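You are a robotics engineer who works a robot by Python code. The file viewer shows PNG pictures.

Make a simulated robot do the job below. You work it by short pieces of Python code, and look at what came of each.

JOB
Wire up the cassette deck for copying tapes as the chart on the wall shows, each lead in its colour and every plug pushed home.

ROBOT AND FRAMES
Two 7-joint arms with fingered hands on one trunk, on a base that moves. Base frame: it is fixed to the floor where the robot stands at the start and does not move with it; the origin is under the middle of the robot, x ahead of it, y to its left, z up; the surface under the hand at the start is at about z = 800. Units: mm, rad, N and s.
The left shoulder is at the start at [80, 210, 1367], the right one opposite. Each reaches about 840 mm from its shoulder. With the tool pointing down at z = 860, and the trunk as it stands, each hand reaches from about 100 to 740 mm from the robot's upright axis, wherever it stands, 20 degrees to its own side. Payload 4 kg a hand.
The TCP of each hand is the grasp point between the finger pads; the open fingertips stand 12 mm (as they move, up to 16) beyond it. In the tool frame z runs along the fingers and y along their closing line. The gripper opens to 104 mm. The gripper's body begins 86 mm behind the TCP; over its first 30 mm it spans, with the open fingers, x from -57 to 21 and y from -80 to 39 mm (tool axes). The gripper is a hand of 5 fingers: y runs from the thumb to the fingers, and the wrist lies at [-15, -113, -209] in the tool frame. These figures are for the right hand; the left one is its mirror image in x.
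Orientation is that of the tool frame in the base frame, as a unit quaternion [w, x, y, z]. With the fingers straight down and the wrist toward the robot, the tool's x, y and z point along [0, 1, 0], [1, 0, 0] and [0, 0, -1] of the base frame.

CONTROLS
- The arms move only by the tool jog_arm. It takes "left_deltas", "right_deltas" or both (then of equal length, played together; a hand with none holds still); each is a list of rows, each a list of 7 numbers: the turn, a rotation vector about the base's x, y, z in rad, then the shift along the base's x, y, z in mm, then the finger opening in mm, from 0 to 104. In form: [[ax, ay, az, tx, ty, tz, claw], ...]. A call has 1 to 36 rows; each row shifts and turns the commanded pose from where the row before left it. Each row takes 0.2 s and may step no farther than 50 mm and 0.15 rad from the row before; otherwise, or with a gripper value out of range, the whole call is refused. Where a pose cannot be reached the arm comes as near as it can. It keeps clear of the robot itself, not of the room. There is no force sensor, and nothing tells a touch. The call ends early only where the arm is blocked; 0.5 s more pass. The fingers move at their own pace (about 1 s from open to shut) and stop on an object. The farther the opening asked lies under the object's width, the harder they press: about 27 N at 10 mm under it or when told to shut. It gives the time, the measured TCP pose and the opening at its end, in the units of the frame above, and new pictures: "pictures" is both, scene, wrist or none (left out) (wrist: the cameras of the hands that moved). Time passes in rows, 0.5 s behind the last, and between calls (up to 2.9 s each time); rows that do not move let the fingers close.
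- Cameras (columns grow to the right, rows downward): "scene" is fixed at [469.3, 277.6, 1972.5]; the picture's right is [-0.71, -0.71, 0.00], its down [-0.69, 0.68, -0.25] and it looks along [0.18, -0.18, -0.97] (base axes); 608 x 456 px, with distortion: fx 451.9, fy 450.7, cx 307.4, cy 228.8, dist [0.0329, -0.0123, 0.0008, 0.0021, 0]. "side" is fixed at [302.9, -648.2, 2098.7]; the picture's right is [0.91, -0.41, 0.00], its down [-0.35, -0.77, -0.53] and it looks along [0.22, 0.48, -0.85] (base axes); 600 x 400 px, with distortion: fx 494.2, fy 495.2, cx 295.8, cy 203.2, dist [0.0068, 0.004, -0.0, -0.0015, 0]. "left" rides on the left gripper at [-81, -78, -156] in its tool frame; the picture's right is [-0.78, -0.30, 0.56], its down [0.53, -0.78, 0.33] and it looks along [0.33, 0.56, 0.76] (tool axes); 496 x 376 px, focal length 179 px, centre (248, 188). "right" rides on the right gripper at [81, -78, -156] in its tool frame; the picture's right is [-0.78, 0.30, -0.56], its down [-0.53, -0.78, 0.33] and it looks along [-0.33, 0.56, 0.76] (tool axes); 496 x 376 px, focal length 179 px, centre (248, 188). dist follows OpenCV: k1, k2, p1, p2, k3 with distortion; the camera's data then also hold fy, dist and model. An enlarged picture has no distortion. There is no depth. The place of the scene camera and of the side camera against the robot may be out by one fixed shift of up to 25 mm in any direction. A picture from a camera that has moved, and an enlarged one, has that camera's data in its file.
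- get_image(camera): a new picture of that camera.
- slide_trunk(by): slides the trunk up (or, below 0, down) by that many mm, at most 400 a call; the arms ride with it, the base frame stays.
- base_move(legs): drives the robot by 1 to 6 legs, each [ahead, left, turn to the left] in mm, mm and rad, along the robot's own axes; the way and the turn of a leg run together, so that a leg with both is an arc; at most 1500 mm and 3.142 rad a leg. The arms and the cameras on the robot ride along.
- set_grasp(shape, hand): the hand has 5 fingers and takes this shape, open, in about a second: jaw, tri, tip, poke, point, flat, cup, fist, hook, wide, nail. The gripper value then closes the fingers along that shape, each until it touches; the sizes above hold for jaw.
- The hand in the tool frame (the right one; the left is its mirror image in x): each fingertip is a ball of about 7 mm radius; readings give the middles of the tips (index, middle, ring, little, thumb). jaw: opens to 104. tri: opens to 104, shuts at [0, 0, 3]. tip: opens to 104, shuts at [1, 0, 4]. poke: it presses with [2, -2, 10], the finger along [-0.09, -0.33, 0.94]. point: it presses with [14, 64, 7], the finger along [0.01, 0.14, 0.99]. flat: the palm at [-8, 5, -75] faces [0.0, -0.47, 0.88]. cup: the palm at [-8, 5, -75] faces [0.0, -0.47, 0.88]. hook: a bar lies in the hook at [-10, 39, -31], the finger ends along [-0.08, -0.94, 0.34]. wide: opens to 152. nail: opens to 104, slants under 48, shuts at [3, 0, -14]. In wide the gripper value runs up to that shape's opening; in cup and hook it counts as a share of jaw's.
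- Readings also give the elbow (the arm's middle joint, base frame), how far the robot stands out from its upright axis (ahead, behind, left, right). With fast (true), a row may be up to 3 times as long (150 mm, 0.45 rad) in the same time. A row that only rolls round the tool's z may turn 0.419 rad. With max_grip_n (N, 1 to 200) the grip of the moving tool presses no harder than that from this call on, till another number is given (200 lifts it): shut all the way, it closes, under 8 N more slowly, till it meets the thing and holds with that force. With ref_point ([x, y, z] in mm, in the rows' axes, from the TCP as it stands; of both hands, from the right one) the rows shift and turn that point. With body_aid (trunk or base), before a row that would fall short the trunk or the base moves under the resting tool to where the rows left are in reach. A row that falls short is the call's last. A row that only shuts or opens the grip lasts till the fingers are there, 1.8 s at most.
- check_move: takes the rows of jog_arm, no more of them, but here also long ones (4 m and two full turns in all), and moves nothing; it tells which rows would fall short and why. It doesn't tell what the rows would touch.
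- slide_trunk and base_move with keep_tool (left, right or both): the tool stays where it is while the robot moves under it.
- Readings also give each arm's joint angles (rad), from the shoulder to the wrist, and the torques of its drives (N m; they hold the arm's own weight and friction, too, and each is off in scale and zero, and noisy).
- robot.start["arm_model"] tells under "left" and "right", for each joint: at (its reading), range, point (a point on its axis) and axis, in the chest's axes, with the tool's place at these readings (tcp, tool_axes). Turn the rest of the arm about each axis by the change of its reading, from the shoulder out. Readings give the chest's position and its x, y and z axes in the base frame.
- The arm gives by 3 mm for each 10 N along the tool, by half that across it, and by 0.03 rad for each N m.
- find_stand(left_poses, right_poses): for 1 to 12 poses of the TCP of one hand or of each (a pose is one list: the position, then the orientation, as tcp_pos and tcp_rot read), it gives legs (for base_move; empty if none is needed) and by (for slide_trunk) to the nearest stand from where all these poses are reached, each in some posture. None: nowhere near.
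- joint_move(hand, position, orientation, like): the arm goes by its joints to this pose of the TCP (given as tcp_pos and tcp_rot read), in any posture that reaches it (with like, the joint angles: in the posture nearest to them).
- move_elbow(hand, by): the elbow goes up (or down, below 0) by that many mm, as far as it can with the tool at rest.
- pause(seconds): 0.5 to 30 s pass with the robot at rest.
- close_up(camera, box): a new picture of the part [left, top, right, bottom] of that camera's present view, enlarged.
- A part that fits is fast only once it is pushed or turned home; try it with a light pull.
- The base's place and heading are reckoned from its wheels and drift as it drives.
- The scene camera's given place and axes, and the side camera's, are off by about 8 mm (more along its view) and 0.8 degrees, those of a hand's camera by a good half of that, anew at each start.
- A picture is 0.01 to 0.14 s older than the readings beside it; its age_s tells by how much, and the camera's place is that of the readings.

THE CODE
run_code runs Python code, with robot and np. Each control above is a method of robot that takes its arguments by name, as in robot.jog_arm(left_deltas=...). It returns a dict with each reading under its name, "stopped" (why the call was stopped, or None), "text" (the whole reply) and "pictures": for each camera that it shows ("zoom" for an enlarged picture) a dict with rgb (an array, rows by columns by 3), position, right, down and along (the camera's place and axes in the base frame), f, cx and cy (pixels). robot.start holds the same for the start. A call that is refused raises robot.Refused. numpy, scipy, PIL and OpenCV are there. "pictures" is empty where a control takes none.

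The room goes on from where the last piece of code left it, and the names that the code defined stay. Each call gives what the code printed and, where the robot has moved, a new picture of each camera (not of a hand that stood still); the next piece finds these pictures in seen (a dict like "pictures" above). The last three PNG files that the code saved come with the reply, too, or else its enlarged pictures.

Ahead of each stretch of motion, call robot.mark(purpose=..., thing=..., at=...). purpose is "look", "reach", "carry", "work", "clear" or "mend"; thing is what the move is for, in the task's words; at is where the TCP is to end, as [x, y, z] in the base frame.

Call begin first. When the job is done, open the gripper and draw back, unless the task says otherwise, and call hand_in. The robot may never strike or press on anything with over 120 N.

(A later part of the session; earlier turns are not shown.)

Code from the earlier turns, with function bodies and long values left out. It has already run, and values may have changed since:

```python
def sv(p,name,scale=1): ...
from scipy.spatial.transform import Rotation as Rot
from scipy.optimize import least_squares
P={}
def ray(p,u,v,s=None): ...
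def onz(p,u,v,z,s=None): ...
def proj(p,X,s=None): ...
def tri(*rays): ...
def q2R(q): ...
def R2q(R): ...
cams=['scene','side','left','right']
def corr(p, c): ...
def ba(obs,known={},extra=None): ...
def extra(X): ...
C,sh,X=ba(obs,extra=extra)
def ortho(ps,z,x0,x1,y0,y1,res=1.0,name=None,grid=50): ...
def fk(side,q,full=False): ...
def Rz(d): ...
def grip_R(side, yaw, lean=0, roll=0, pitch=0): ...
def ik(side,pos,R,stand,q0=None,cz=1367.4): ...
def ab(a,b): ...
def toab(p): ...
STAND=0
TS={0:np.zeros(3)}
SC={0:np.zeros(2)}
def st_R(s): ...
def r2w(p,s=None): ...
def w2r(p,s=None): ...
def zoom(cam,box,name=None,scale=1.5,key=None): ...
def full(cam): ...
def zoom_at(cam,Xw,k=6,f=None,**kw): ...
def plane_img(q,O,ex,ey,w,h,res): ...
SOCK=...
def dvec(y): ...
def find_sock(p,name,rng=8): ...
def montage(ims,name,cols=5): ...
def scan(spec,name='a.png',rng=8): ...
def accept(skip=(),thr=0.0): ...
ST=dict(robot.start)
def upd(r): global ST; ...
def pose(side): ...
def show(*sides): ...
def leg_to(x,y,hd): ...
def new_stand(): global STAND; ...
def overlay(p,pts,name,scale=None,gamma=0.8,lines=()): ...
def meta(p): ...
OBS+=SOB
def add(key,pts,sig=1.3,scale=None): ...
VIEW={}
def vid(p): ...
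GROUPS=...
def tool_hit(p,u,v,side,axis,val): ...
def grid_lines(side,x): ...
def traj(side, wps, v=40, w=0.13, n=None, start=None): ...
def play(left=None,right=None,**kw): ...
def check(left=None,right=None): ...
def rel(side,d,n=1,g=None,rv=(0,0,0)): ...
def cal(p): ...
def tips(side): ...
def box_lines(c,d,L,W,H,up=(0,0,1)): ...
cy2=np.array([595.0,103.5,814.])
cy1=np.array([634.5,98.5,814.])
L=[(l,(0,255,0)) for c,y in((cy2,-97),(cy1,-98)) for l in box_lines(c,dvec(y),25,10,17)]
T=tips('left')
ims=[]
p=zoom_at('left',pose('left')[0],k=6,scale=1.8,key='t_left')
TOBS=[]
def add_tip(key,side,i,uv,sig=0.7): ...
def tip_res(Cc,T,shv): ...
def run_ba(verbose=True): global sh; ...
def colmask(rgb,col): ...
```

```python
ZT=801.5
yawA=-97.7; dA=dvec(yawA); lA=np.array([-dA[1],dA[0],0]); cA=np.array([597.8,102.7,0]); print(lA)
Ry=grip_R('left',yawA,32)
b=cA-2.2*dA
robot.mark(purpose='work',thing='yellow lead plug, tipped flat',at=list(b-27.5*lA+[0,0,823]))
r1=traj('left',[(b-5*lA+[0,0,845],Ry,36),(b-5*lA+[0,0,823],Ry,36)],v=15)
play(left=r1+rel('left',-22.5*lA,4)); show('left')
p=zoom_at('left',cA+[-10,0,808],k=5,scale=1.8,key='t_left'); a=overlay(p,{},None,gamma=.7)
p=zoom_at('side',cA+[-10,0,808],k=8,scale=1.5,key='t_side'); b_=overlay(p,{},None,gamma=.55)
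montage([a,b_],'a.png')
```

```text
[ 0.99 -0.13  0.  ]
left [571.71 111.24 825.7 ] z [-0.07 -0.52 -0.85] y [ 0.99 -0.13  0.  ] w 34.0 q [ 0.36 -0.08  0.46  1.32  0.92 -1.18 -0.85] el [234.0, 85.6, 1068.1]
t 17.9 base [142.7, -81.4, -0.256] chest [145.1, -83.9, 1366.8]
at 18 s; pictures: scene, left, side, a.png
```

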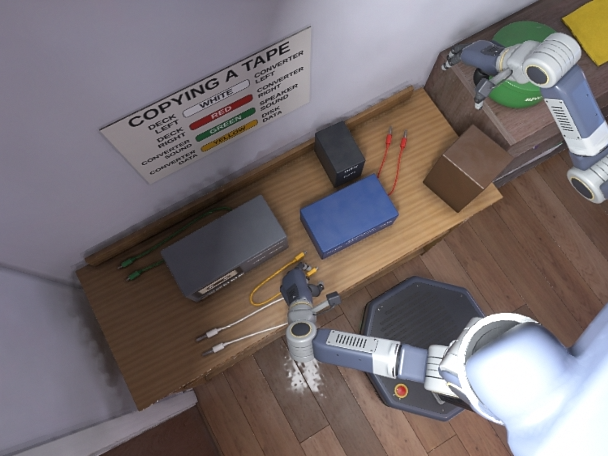

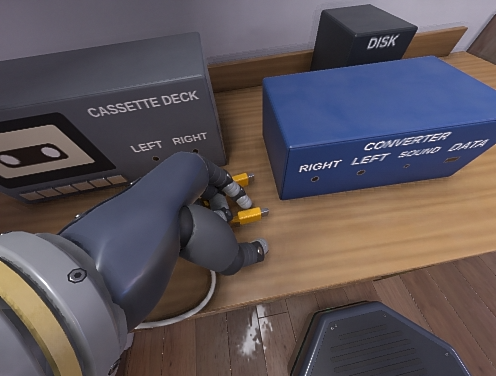

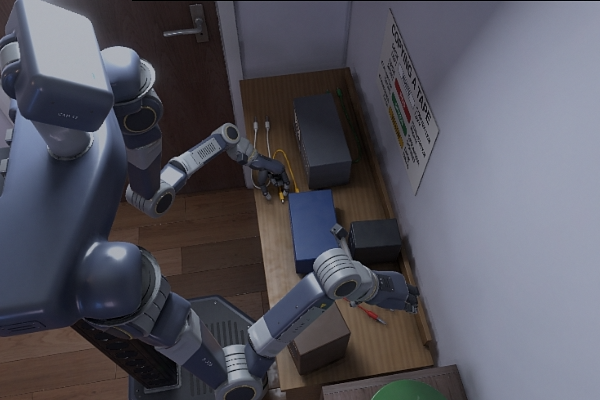

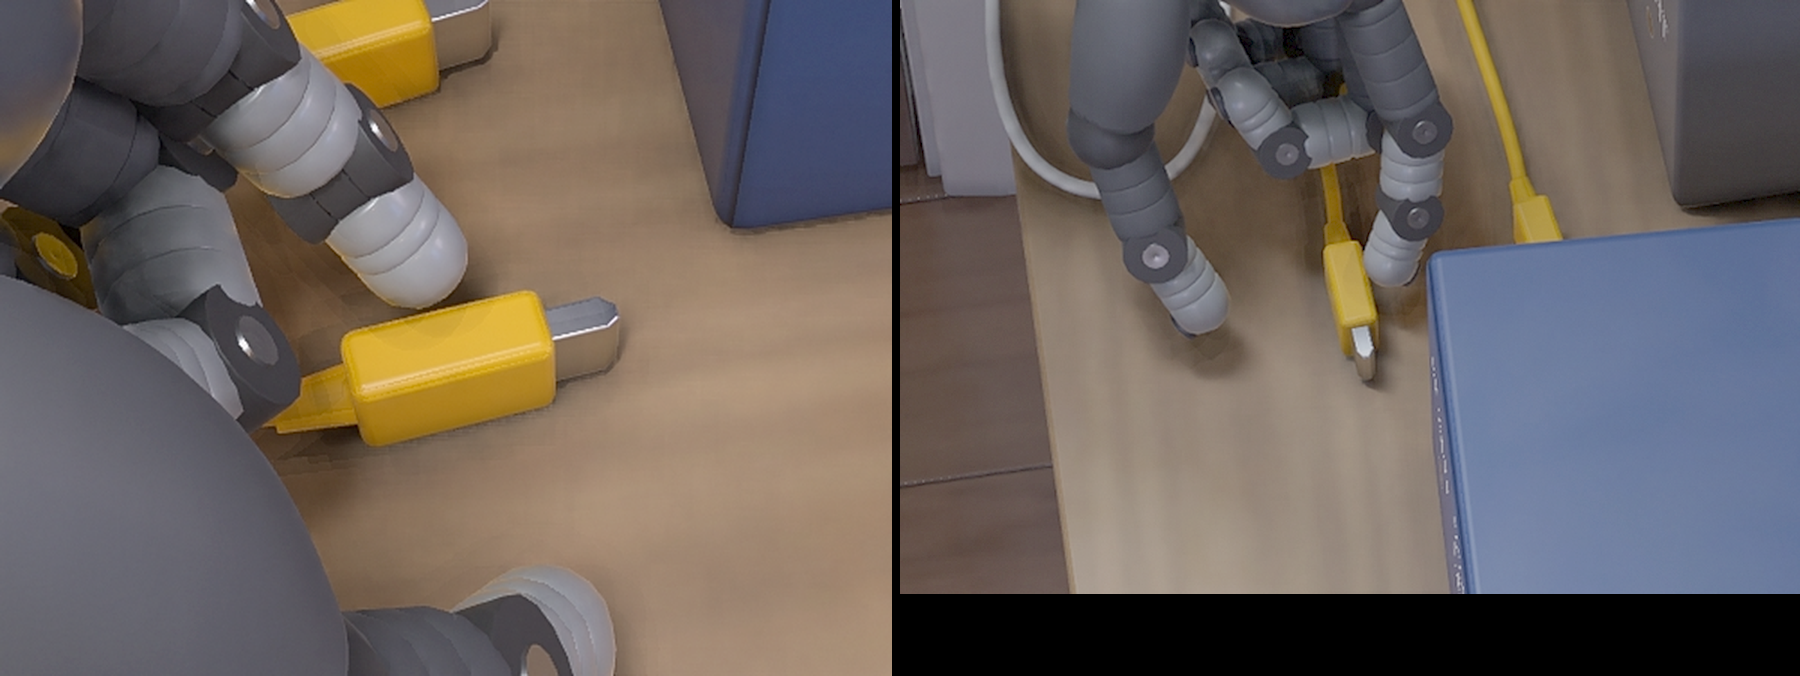

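```python
r=robot.get_image(camera='left'); print(r.keys(), r['text'])
MOUNT={}
for s in('left','right'):
    p=robot.start['pictures'][s]; R=q2R(robot.start[s+'_tcp_rot']); A=np.stack([p['right'],p['down'],p['along']],1)
    MOUNT[s]=(R.T@(p['position']-np.array(robot.start[s+'_tcp_pos'])),R.T@A); print(MOUNT[s][0],MOUNT[s][1].round(4).tolist())
def tcp_from(p):
    A=np.stack([p['right'],p['down'],p['along']],1); m,B=MOUNT[p['cam']]; R=A@np.linalg.inv(B); U,_,Vt=np.linalg.svd(R); R=U@Vt
    return p['position']-R@m,R
print('now',tcp_from(P['t_left'])[0],ST['left_tcp_pos'],Rot.from_matrix(tcp_from(P['t_left'])[1]@q2R(ST['left_tcp_rot']).T).as_rotvec()*1000)
print('hover',r2w(tcp_from(P['s1l3'])[0]),TOBS[0][1])
for nm,o in {'blade top tip':[('t_left',618,310),('t_side',1366-900,350)],'relief end':[('t_left',275,410),('t_side',1336-900,226)]}.items():
    print(nm,*tri(*[ray(cal(P[a]),u,v) for a,u,v in o]))
print(tips('left')[0])
```

```text
dict_keys(['stopped', 'text', 'taken', 'pictures']) taken
[ -79.9   -76.75 -157.48] [[-0.7765, 0.5345, 0.3335], [-0.2946, -0.776, 0.5578], [0.557, 0.3349, 0.7599]]
[  79.9  -78.3 -154.4] [[-0.7753, -0.5352, -0.3353], [0.297, -0.7775, 0.5543], [-0.5574, 0.3302, 0.7618]]
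now [572.53 105.73 823.29] [573.7, 107.2, 825.7] [ 0.66  2.33 -2.21]
hover [588.13 106.4  863.7 ] [614.61  95.98 860.75]
blade top tip [580.    83.34 816.88] [1.2775346008143746, 1.2775346008144746]
relief end [590.1  126.37 809.44] [0.8512081322432239, 0.8512081322435018]
[595.99 105.75 822.25]
at 18 s; pictures: none, as the robot has not moved
```

```python
Bl=np.array([[-0.776,0.5348,0.3344],[-0.296,-0.7768,0.556],[0.557,0.3325,0.7609]]); U,_,Vt=np.linalg.svd(Bl); Bl=U@Vt
Br=np.diag([-1,1,1])@Bl@np.diag([-1,1,1])
MOUNT={'left':(np.array([-81,-78,-156.]),Bl),'right':(np.array([81,-78,-156.]),Br)}
for s in('left','right'):
    p=dict(robot.start['pictures'][s]);p['cam']=s; t,R=tcp_from(p); print(s,t,robot.start[s+'_tcp_pos'],Rot.from_matrix(R@q2R([0,1,1,0]).T).as_rotvec()*1000)
for k in('s1l','s1l2','s1l3','t_left','s1r'): print(k,tcp_from(P[k])[0])
def pose_r(side): return tcp_from(full(side))
def pose(side):
    t,R=pose_r(side); return r2w(t),st_R(STAND)@R
t,R=tcp_from(P['s1l3']); ft=[[0.0,24.6,4.1],[-0.9,-26.0,3.3]]
for i in range(6): TOBS[i]=(TOBS[i][0],t+R@ft[i%2],*TOBS[i][2:])
def add_tip(key,side,i,uv,sig=0.7):
    t,R=pose_r(side); TOBS.append((meta(P[key]),t+R@np.array(ST[side+'_fingertips'][i]),STAND,np.array(uv,float),sig))
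print(ST['left_fingertips'])
add_tip('t_side','left',0,(1393-900,259));add_tip('t_side','left',4,(1200-900,305));add_tip('t_left','left',0,(416,255))
scan({'left':['deck_L','deck_R','conv_R','conv_L','conv_S','conv_D']},'a.png'); accept(thr=0.7)
run_ba()
for nm,o in {'blade top tip':[('t_left',618,310),('t_side',1366-900,350)],'relief end':[('t_left',275,410),('t_side',1336-900,226)],'y1 relief end':[('scy',306,1082-752),('ly',1383-992,427),('t_side',1517-900,180)]}.items():
    print(nm,*tri(*[ray(cal(P[a]),u,v) for a,u,v in o]))
print(pose('left')[0],tips('left')[0])
```

```text
left [ 418.44  178.84 1144.39] [416.8, 177.9, 1142.8] [-1.    0.43 -0.04]
right [ 535.66 -184.8  1095.63] [536.3, -183.5, 1097.3] [-1.22  2.13 -0.07]
s1l [ 591.25  -17.14 1142.94]
s1l2 [589.68  83.57 979.38]
s1l3 [591.91 103.77 864.55]
t_left [574.38 107.12 824.14]
s1r [ 614.73 -397.66 1095.96]
[[0.0, 24.8, 4.1], [8.8, -3.3, -47.1], [25.2, -6.8, -56.2], [36.9, -7.9, -62.1], [-0.9, -26.0, 3.3]]
0 left deck_L 0.74 [ 1.3 -1.6]
1 left deck_R 0.62 [ 1.6 -1.4]
2 left conv_R 0.72 [ 2.4 -1.4]
3 left conv_L 0.73 [ 2.7 -1.5]
4 left conv_S 0.77 [ 3.1 -1.5]
5 left conv_D 0.76 [ 3.5 -1.5]
socket rms mm 0.04 view rms [0.52 0.26 0.12 0.59 0.96 0.6 ] tips [-0.  -1.6  0.2 -1.8 -1.5 -1.4  0.3 -0.8 -0.3 -0.7  0.4  1.2 -2.   1.8 -0.3  1.4 -0.   0. ]
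{'scene': array([ 0.9,  0. , -8.8,  8.4,  3.8,  3.4]), 'side': array([ 0.8,  3. , -0.7, -2.1, -3.7, -0.3]), 'left': array([-1. , -1.3,  3.6, -3.8, -4.1,  4.2]), 'right': array([ 1.9, -0.3,  2.9, -0.3,  0.2, -2.3])} [ -9.07 -21.1   10.04] TS [-0.83  2.04  3.17]
{'deck_L': array([697.8, 184. , 840.2]), 'deck_R': array([686. , 135.2, 840.2]), 'conv_R': array([580.7,  30.9, 839.5]), 'conv_L': array([565.2, -17. , 839.5]), 'conv_S': array([549.7, -64.7, 839.5]), 'conv_D': array([ 534.3, -112.6,  839.5]), 'disk_D': array([ 695. , -146.7,  839.9])}
table z 803.128963605478 tips z 805.2565370846197
blade top tip [582.5   85.98 815.25] [0.36680147142811853, 0.3668014714282789]
relief end [592.67 129.5  807.65] [0.12466993078705811, 0.12466993078698013]
y1 relief end [641.9  122.44 809.36] [0.10796201519908988, 0.32494299937647075, 0.23191277826492002]
[572.94 110.53 824.14] [597.22 105.02 820.69]
at 18 s; pictures: a.png
```

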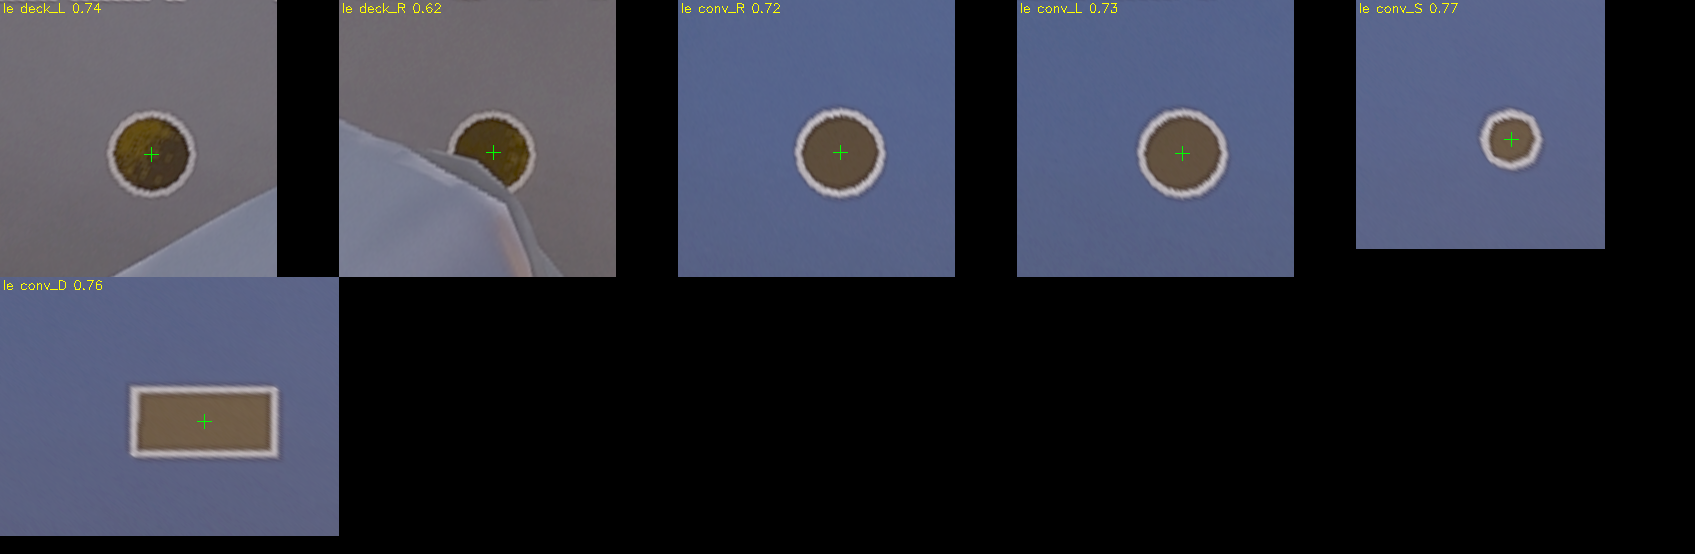

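```python
src=None
import types
run_ba.__code__=run_ba.__code__.replace(co_consts=tuple((c.replace(co_consts=tuple(((.8,.8,.8,.0015,.0015,.0015) if k==(.3,.3,.3,.001,.001,.001) else k) for k in c.co_consts)) if isinstance(c,types.CodeType) else c) for c in run_ba.__code__.co_consts))
run_ba()
lA=np.array([0.974,-0.228,0]); up=np.array([0,0,1.])
robot.mark(purpose='work',thing='yellow lead plug, tipped flat',at=list(pose('left')[0]-14*lA+2*up))
play(left=rel('left',4*lA-2*up)+rel('left',-6*up)+rel('left',-2*lA)+rel('left',-16*lA+10*up,4)); show('left')
p=zoom_at('left',cA+[-20,0,808],k=5,scale=1.8,key='t_left'); a=overlay(p,{},None,gamma=.7)
p=zoom_at('side',cA+[-20,0,808],k=8,scale=1.5,key='t_side'); b_=overlay(p,{},None,gamma=.55)
montage([a,b_],'a.png')
```

```text
socket rms mm 0.04 view rms [0.75 0.42 0.27 0.33 0.7  0.61] tips [ 0.  -1.4  0.2 -1.7 -1.6 -1.3  0.2 -0.7 -0.2 -0.7  0.4  1.2 -2.   1.9 -0.3  1.5  0.1  0. ]
{'scene': array([ 1.1,  0.1, -8. ,  9.2,  4. ,  3. ]), 'side': array([ 0.8,  2.6, -0.9, -2.6, -3.2, -0.9]), 'left': array([-1. , -1.2,  3.4, -3.5, -4.4,  3.5]), 'right': array([ 1.6, -0.7,  2.4, -0.1,  0.8, -2.7])} [ -9.39 -19.95  10.05] TS [-0.87  2.52  2.7 ]
{'deck_L': array([697.8, 184.2, 840.6]), 'deck_R': array([685.9, 135.4, 840.6]), 'conv_R': array([580.7,  31.1, 839.9]), 'conv_L': array([565.3, -16.7, 839.9]), 'conv_S': array([549.8, -64.4, 839.9]), 'conv_D': array([ 534.4, -112.2,  839.9]), 'disk_D': array([ 695.1, -146.3,  840.3])}
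table z 803.4045631222889 tips z 805.6490879984361
left [559.04 114.48 826.61] z [-0.07 -0.52 -0.85] y [ 0.99 -0.13  0.  ] w 34.0 q [ 0.37 -0.12  0.47  1.36  0.94 -1.2  -0.87] el [223.6, 82.4, 1073.5]
t 19.6 base [142.7, -81.4, -0.256] chest [144.9, -83.9, 1366.8]
at 20 s; pictures: scene, left, side, a.png
```

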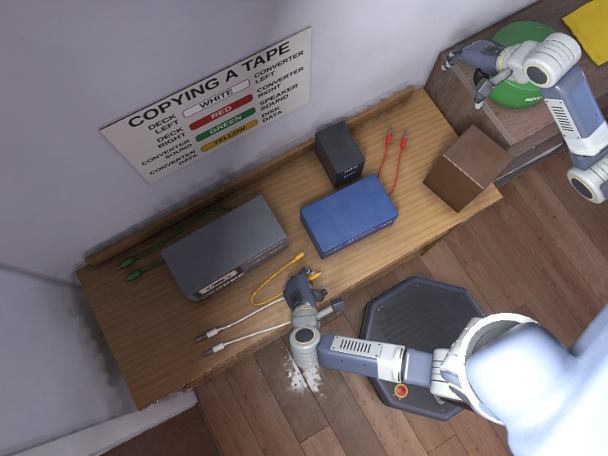

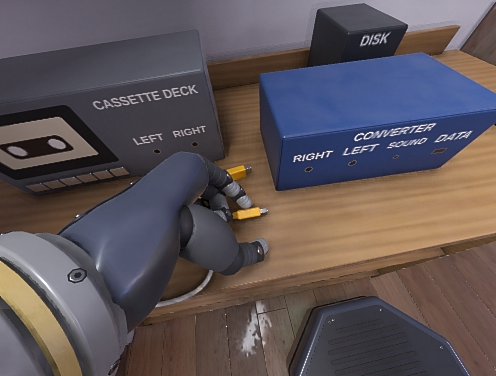

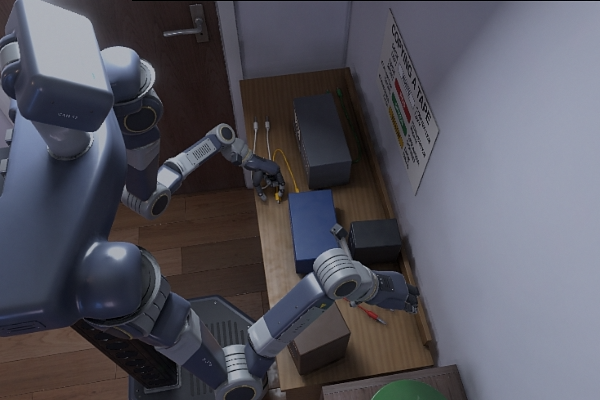

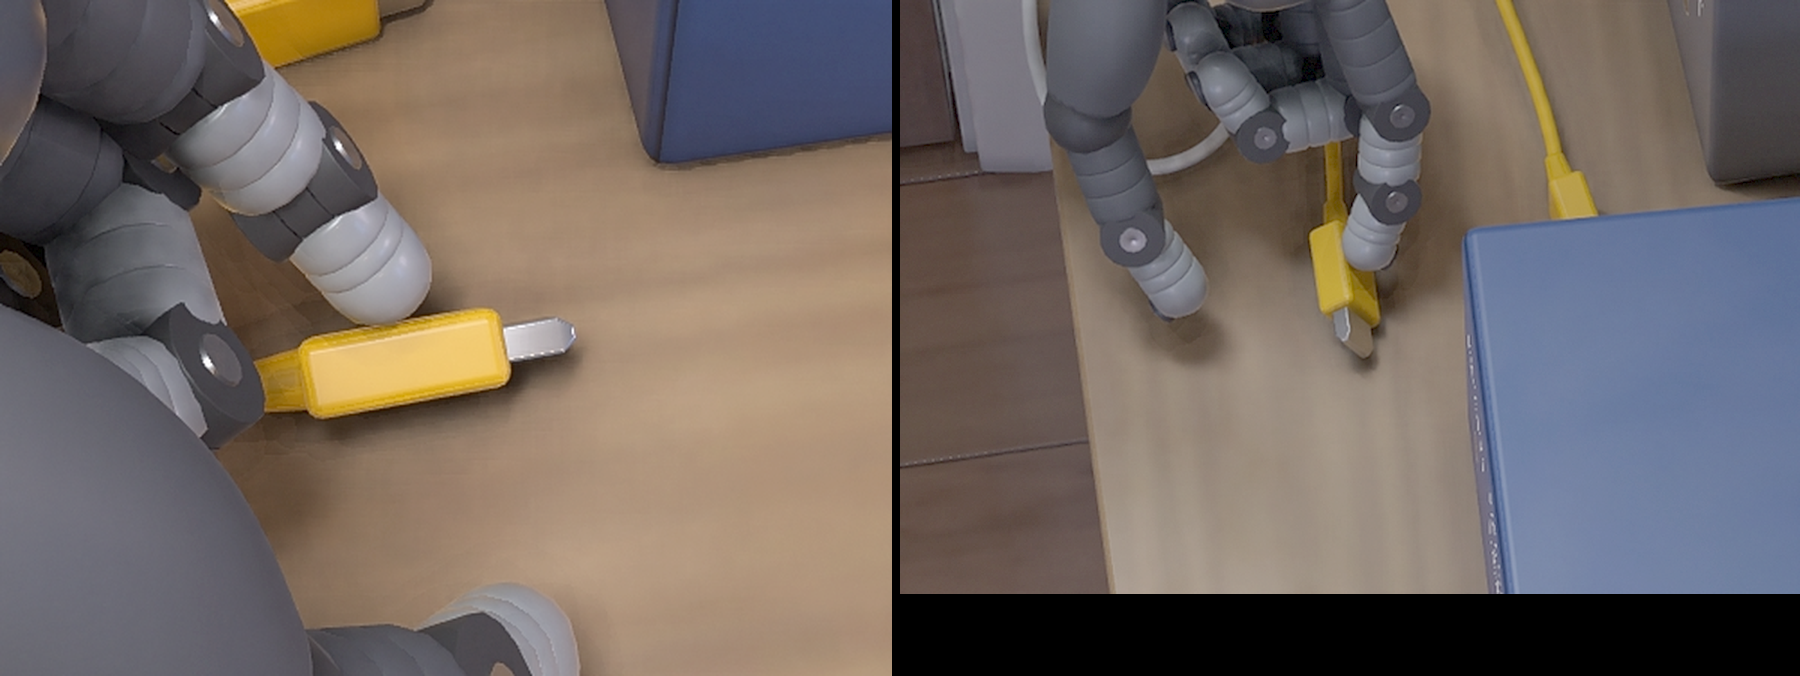

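```python
play(left=rel('left',-9*lA-0.5*up,3)+rel('left',-3*lA-1.5*up,1)); show('left')
p=zoom_at('left',cA+[-30,0,808],k=5,scale=1.8,key='t_left'); a=overlay(p,{},None,gamma=.7)
p=zoom_at('side',cA+[-30,0,808],k=8,scale=1.5,key='t_side'); b_=overlay(p,{},None,gamma=.55)
p=zoom_at('scene',cA+[-30,0,808],k=8,scale=1.5,key='t_scene'); c_=overlay(p,{},None,gamma=.7)
montage([a,b_,c_],'a.png',2)
```

```text
left [548.47 117.93 823.3 ] z [-0.07 -0.52 -0.85] y [ 0.99 -0.13  0.  ] w 34.0 q [ 0.38 -0.14  0.48  1.36  0.95 -1.21 -0.89] el [214.6, 84.8, 1072.5]
t 20.8 base [142.7, -81.4, -0.256] chest [145.1, -83.9, 1366.8]
at 21 s; pictures: scene, left, side, a.png
```

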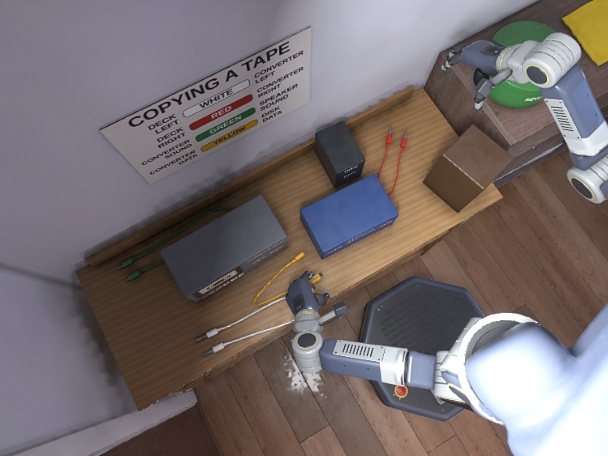

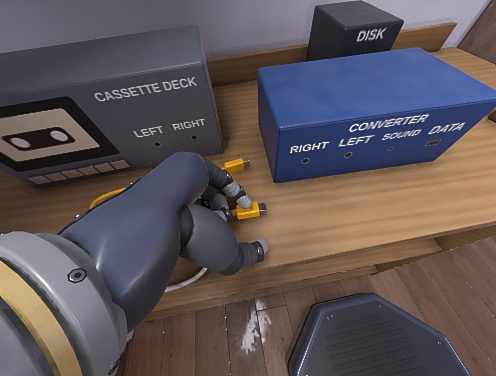

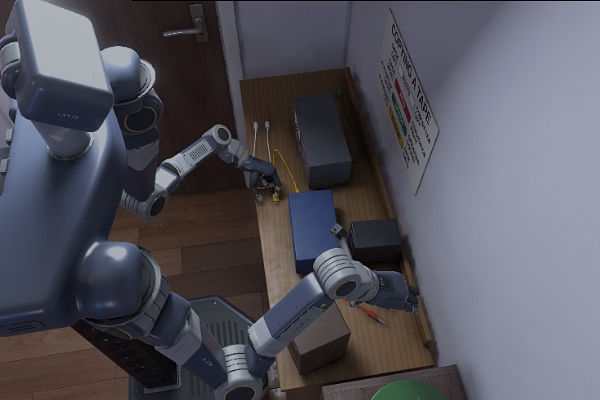

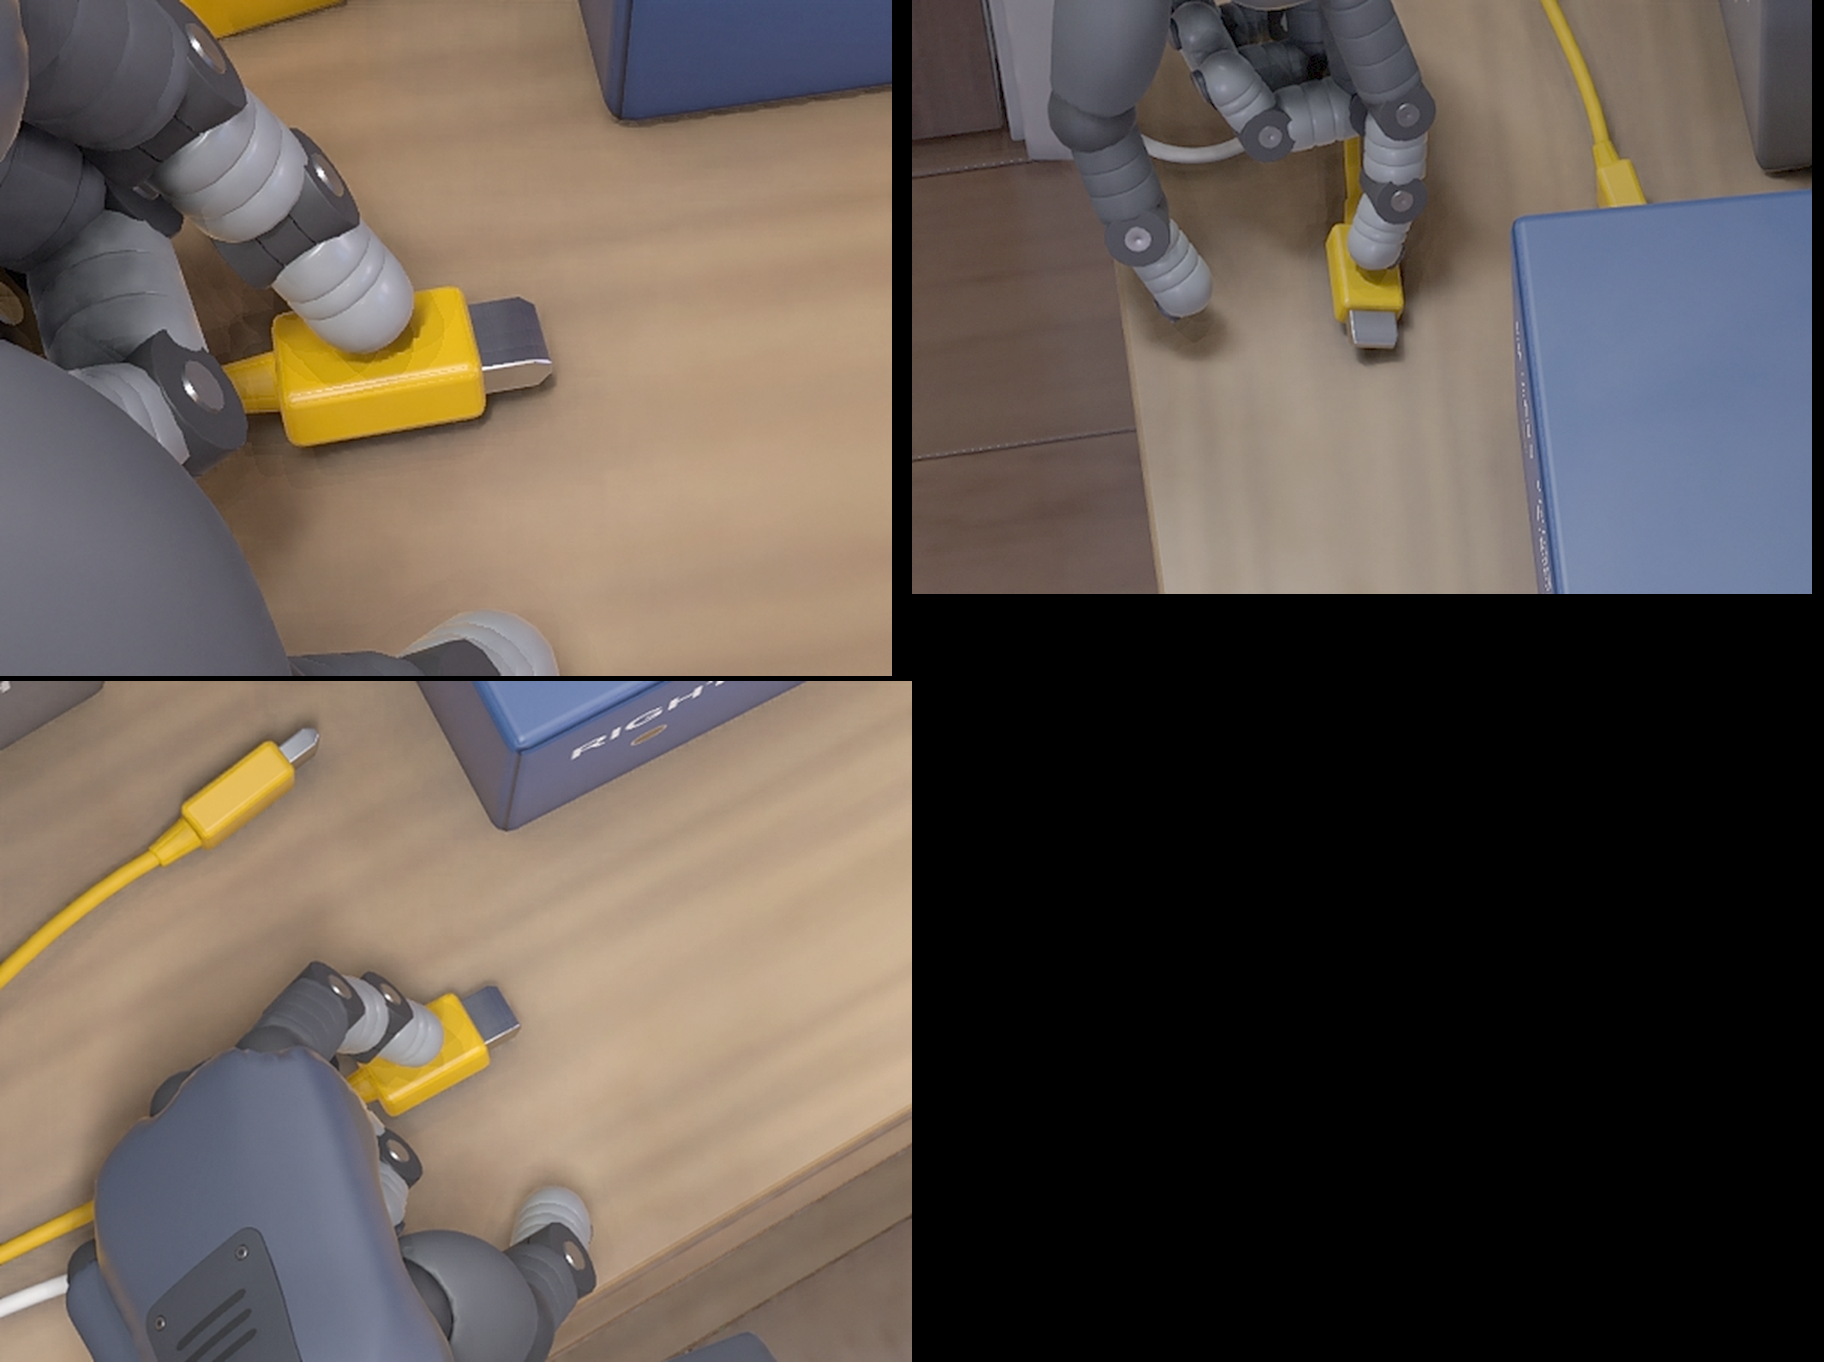

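```python
def plugR(yaw,pitch,roll): return Rot.from_euler('ZYX',[yaw,-pitch,roll],degrees=True).as_matrix()
# plug frame: origin at shoulder (front of body), x toward the tip
def usb_lines(o,R):
    L=box_lines(o+R@[-12.75,0,0],R[:,0],25.5,16,9.5,R[:,2])+box_lines(o+R@[4.5,0,0],R[:,0],9,12,4.5,R[:,2])+[[o+R@[-25.5,0,0],o+R@[-35.5,0,0]]]
    return [(l,(0,255,0)) for l in L]
def fit_pts(items,x0,prior=None):
    qs=[(cal(P[k]) if isinstance(k,str) else cal(k),np.array(m,float),np.array(uv,float)) for k,m,uv in items]
    def f(x):
        R=plugR(*x[3:]); o=[]
        for q,m,uv in qs:
            W=x[:3]+R@m; o+=list((proj(q,W)-uv)/q['scale']/q['f']*((W-q['position'])@q['along']))
        o+=list((x-x0)*(prior if prior is not None else 1e-3))
        return np.array(o)
    s=least_squares(f,np.array(x0,float)); print('fit',s.x,'res',s.fun[:-6].round(1)); return s.x
# +y of the plug frame is toward the deck here
it=[('t_left',[7.3,-6,2.25],(543,359)),('t_left',[7.3,6,2.25],(521,297)),('t_left',[0,-6,2.25],(483,367)),('t_left',[0,-6,-2.25],(487,394)),
('t_scene',[7.3,-6,2.25],(517,1014-681)),('t_scene',[7.3,6,2.25],(495,986-681)),('t_scene',[0,-6,2.25],(487,1037-681)),
('t_side',[7.3,-6,2.25],(1354-912,335)),('t_side',[7.3,6,2.25],(1396-912,339)),('t_side',[0,-6,2.25],(1351-912,312)),('t_left',[-24.7,-7.3,-4],(297,443)),('t_side',[-24.7,-7.3,4],(1335-912,227)),('t_scene',[-24.7,-7.3,-4],(394,1114-681))]
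xa=fit_pts(it,np.array([565,100,808,-105,0,-15.]))
R=plugR(*xa[3:]); print('index in plug frame',R.T@(tips('left')[0]-xa[:3]))
montage([overlay(P[k],{},None,lines=usb_lines(xa[:3],R)) for k in('t_left','t_side')],'a.png')
p=zoom_at('scene',[600,200,810],k=4,scale=1.3);a=overlay(p,{},None); p=zoom_at('side',[600,200,810],k=5,scale=1.3); montage([a,overlay(p,{},None,gamma=.55)],'b.png')
```

```text
fit [ 565.69   99.38  806.8  -105.39   -2.31  -22.57] res [ 0.5 -0.1  0.7  0.6  1.   0.   0.7 -0.  -0.5  2.2 -1.5 -0.3 -0.2  0.7  0.5 -0.2  0.7 -0.4  0.3 -0.5  1.1 -0.1  0.7 -0.4  0.5 -0.2]
index in plug frame [-14.98  -1.7   12.8 ]
at 21 s; pictures: a.png, b.png
```

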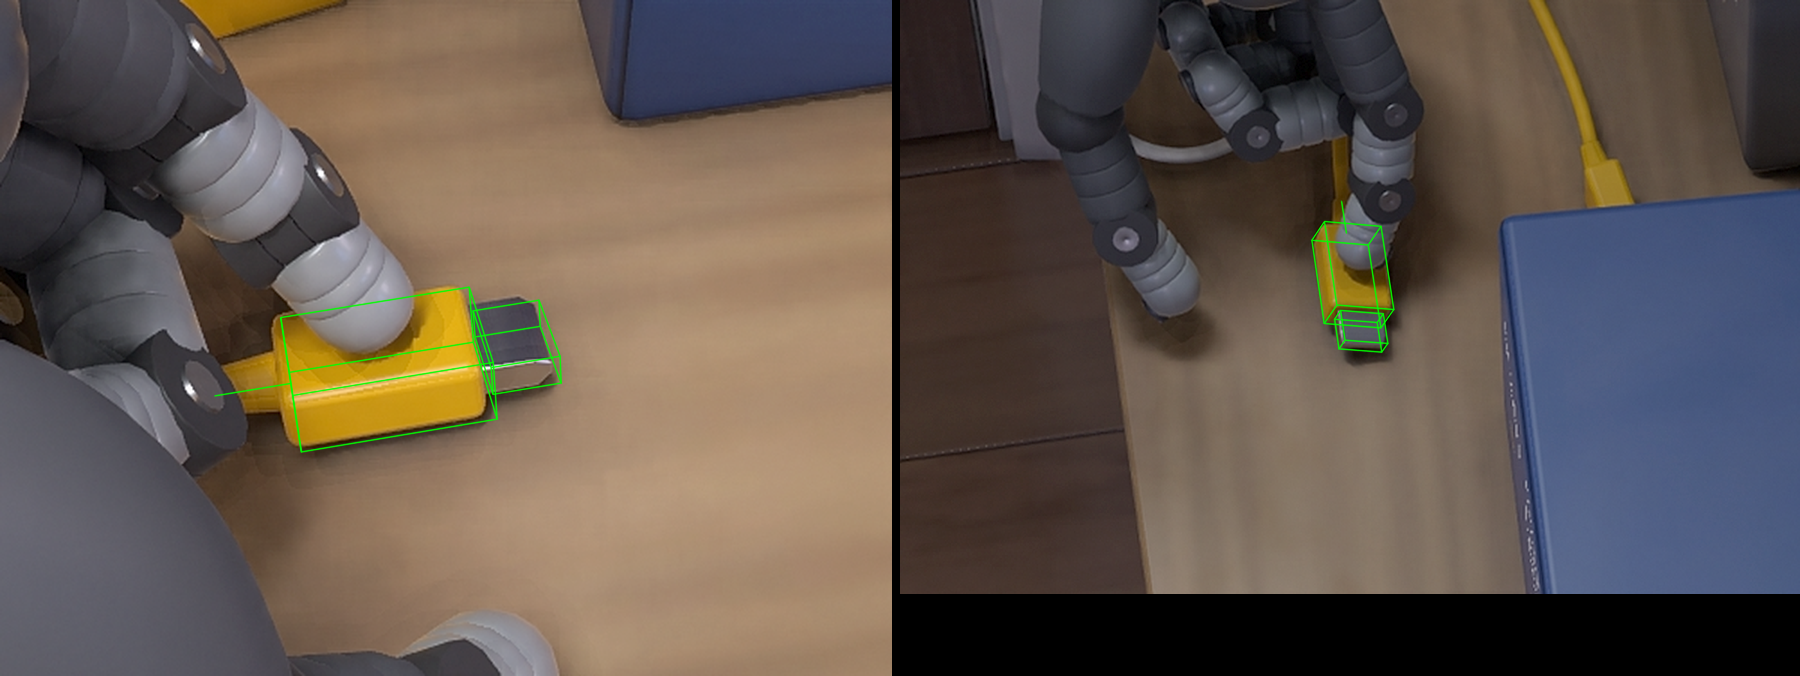

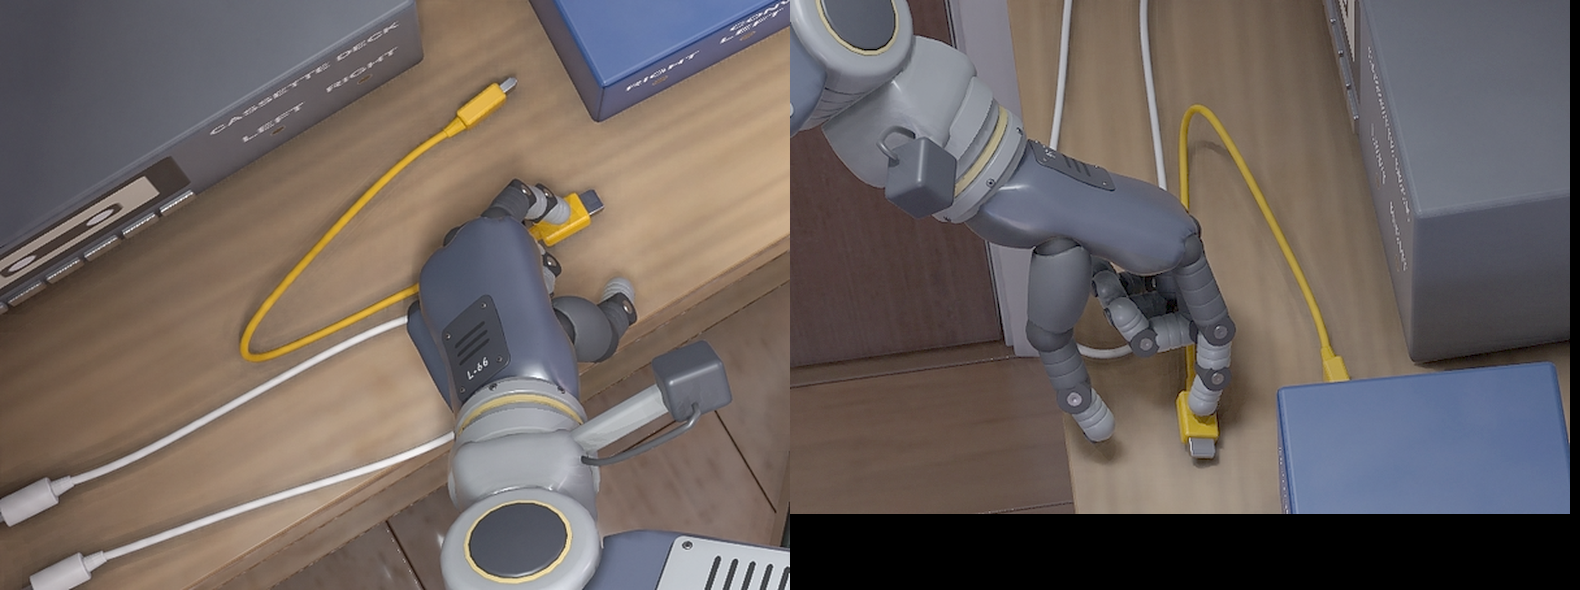

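```python
lA=np.array([0.964,-0.265,0])
play(left=rel('left',-4.2*lA-3*up,2)); show('left')
p=zoom_at('left',[562,110,808],k=5,scale=1.6,key='t_left'); a=overlay(p,{},None,gamma=.7)
p=zoom_at('side',[590,170,808],k=6,scale=1.3,key='t_side'); b_=overlay(p,{},None,gamma=.55)
play(left=rel('left',2*lA+4*up,2)); show('left')
p=zoom_at('left',[562,110,808],k=5,scale=1.6,key='t_left2'); c_=overlay(p,{},None,gamma=.7)
p=zoom_at('side',[590,170,808],k=6,scale=1.3,key='t_side2'); d_=overlay(p,{},None,gamma=.55)
montage([a,b_,c_,d_],'a.png',2)
```

```text
left [543.36 116.86 821.99] z [-0.07 -0.53 -0.85] y [ 0.99 -0.14  0.  ] w 34.1 q [ 0.38 -0.15  0.48  1.36  0.96 -1.21 -0.91] el [210.9, 81.5, 1072.8]
t 21.7 base [142.7, -81.4, -0.256] chest [144.9, -84.0, 1366.8]
left [544.15 116.95 824.17] z [-0.07 -0.52 -0.85] y [ 0.99 -0.14  0.  ] w 35.7 q [ 0.38 -0.15  0.48  1.37  0.96 -1.21 -0.89] el [212.9, 82.4, 1072.5]
t 22.5 base [142.7, -81.4, -0.256] chest [145.0, -83.9, 1366.8]
at 22 s; pictures: scene, side, a.png
```

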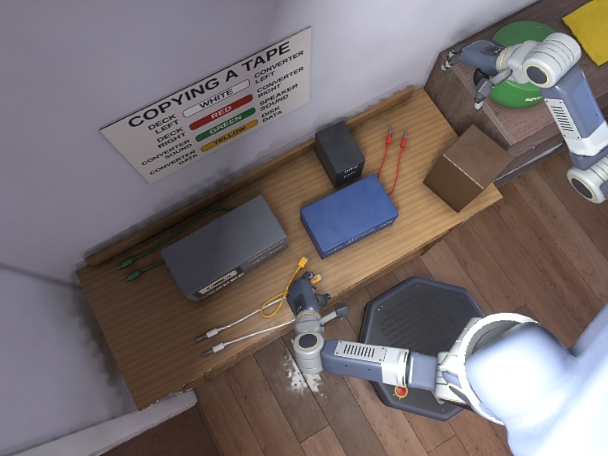

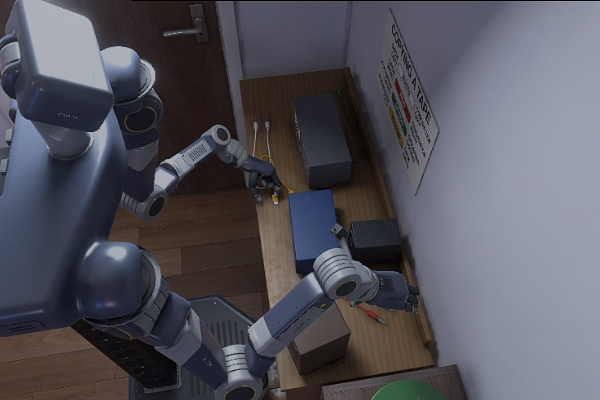

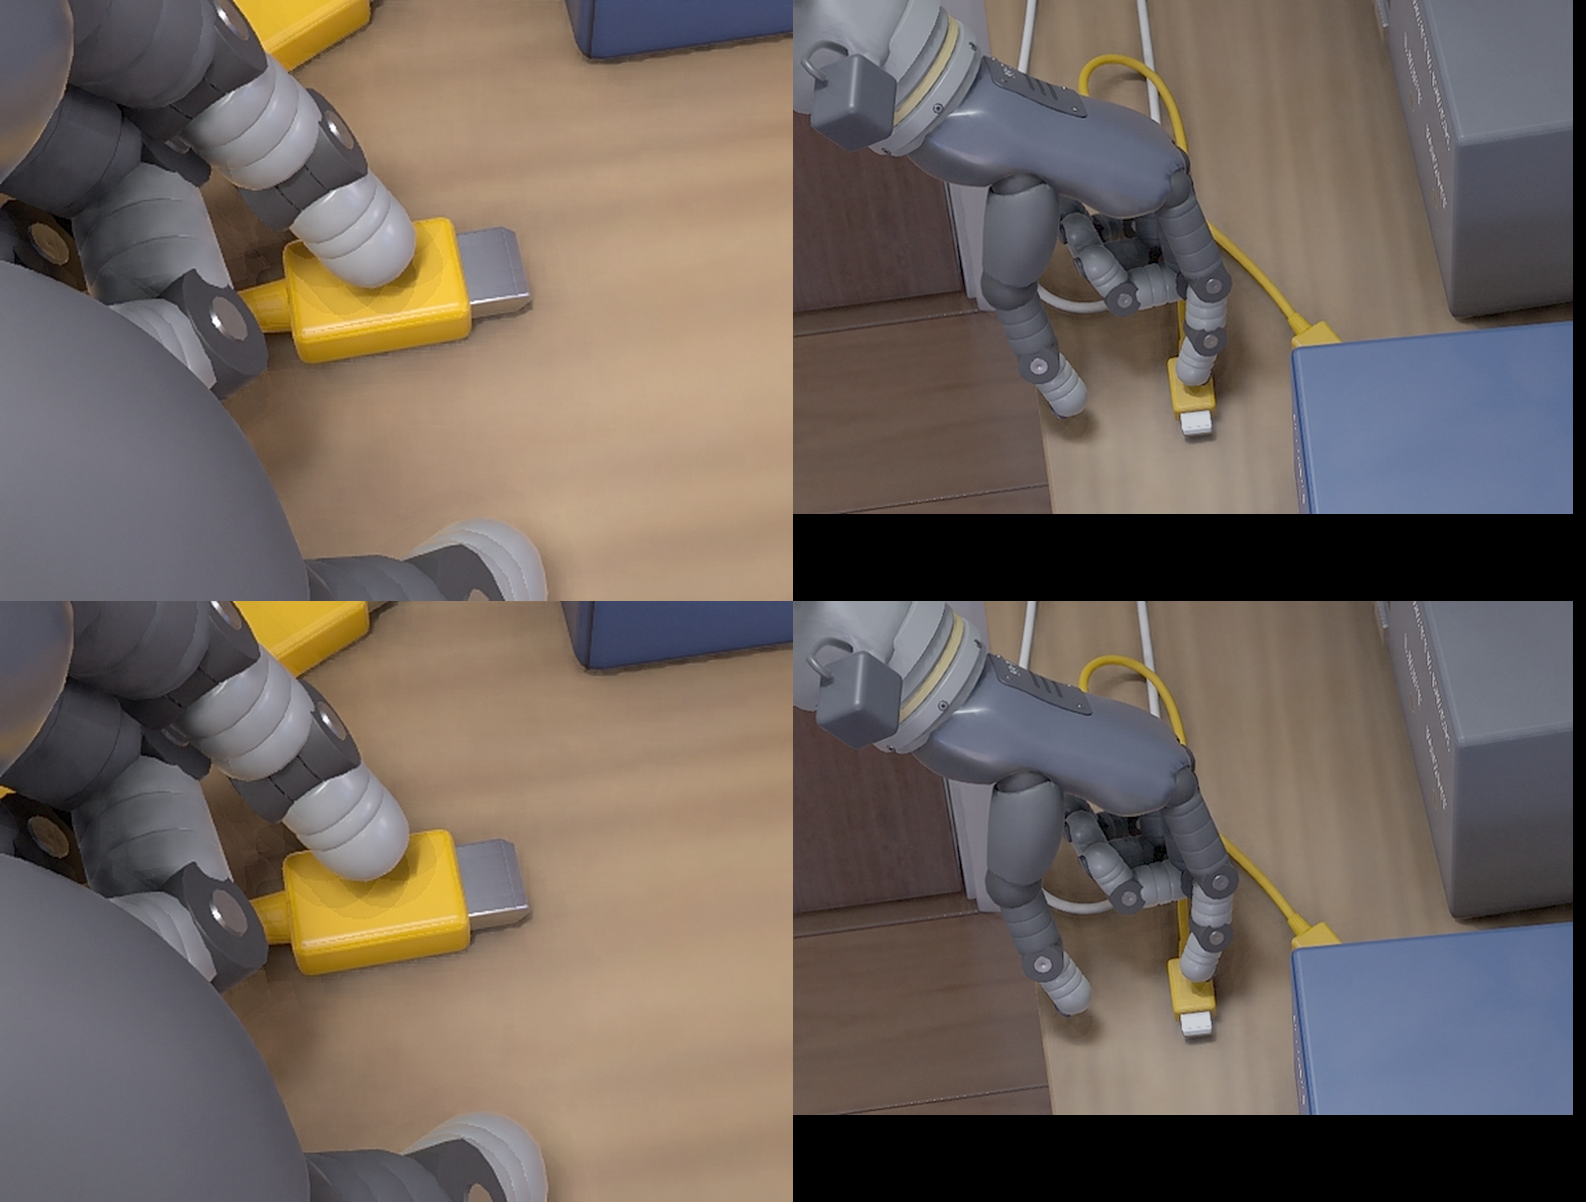

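```python
p=zoom_at('left',[562,105,806],k=6,scale=2,key='t_left'); a=overlay(p,{},None,gamma=.7)
p=zoom_at('scene',[580,110,806],k=7,scale=1.6,key='t_scene'); c_=overlay(p,{},None,gamma=.7)
montage([a,c_],'a.png',2)
ortho([cal(P['t_scene'])],811,530,650,50,180,0.14,'b.png',grid=10)
p=zoom_at('scene',[580,170,806],k=4,scale=1.5); overlay(p,{},'c.png')
```

```text
at 22 s; pictures: a.png, b.png, c.png
```

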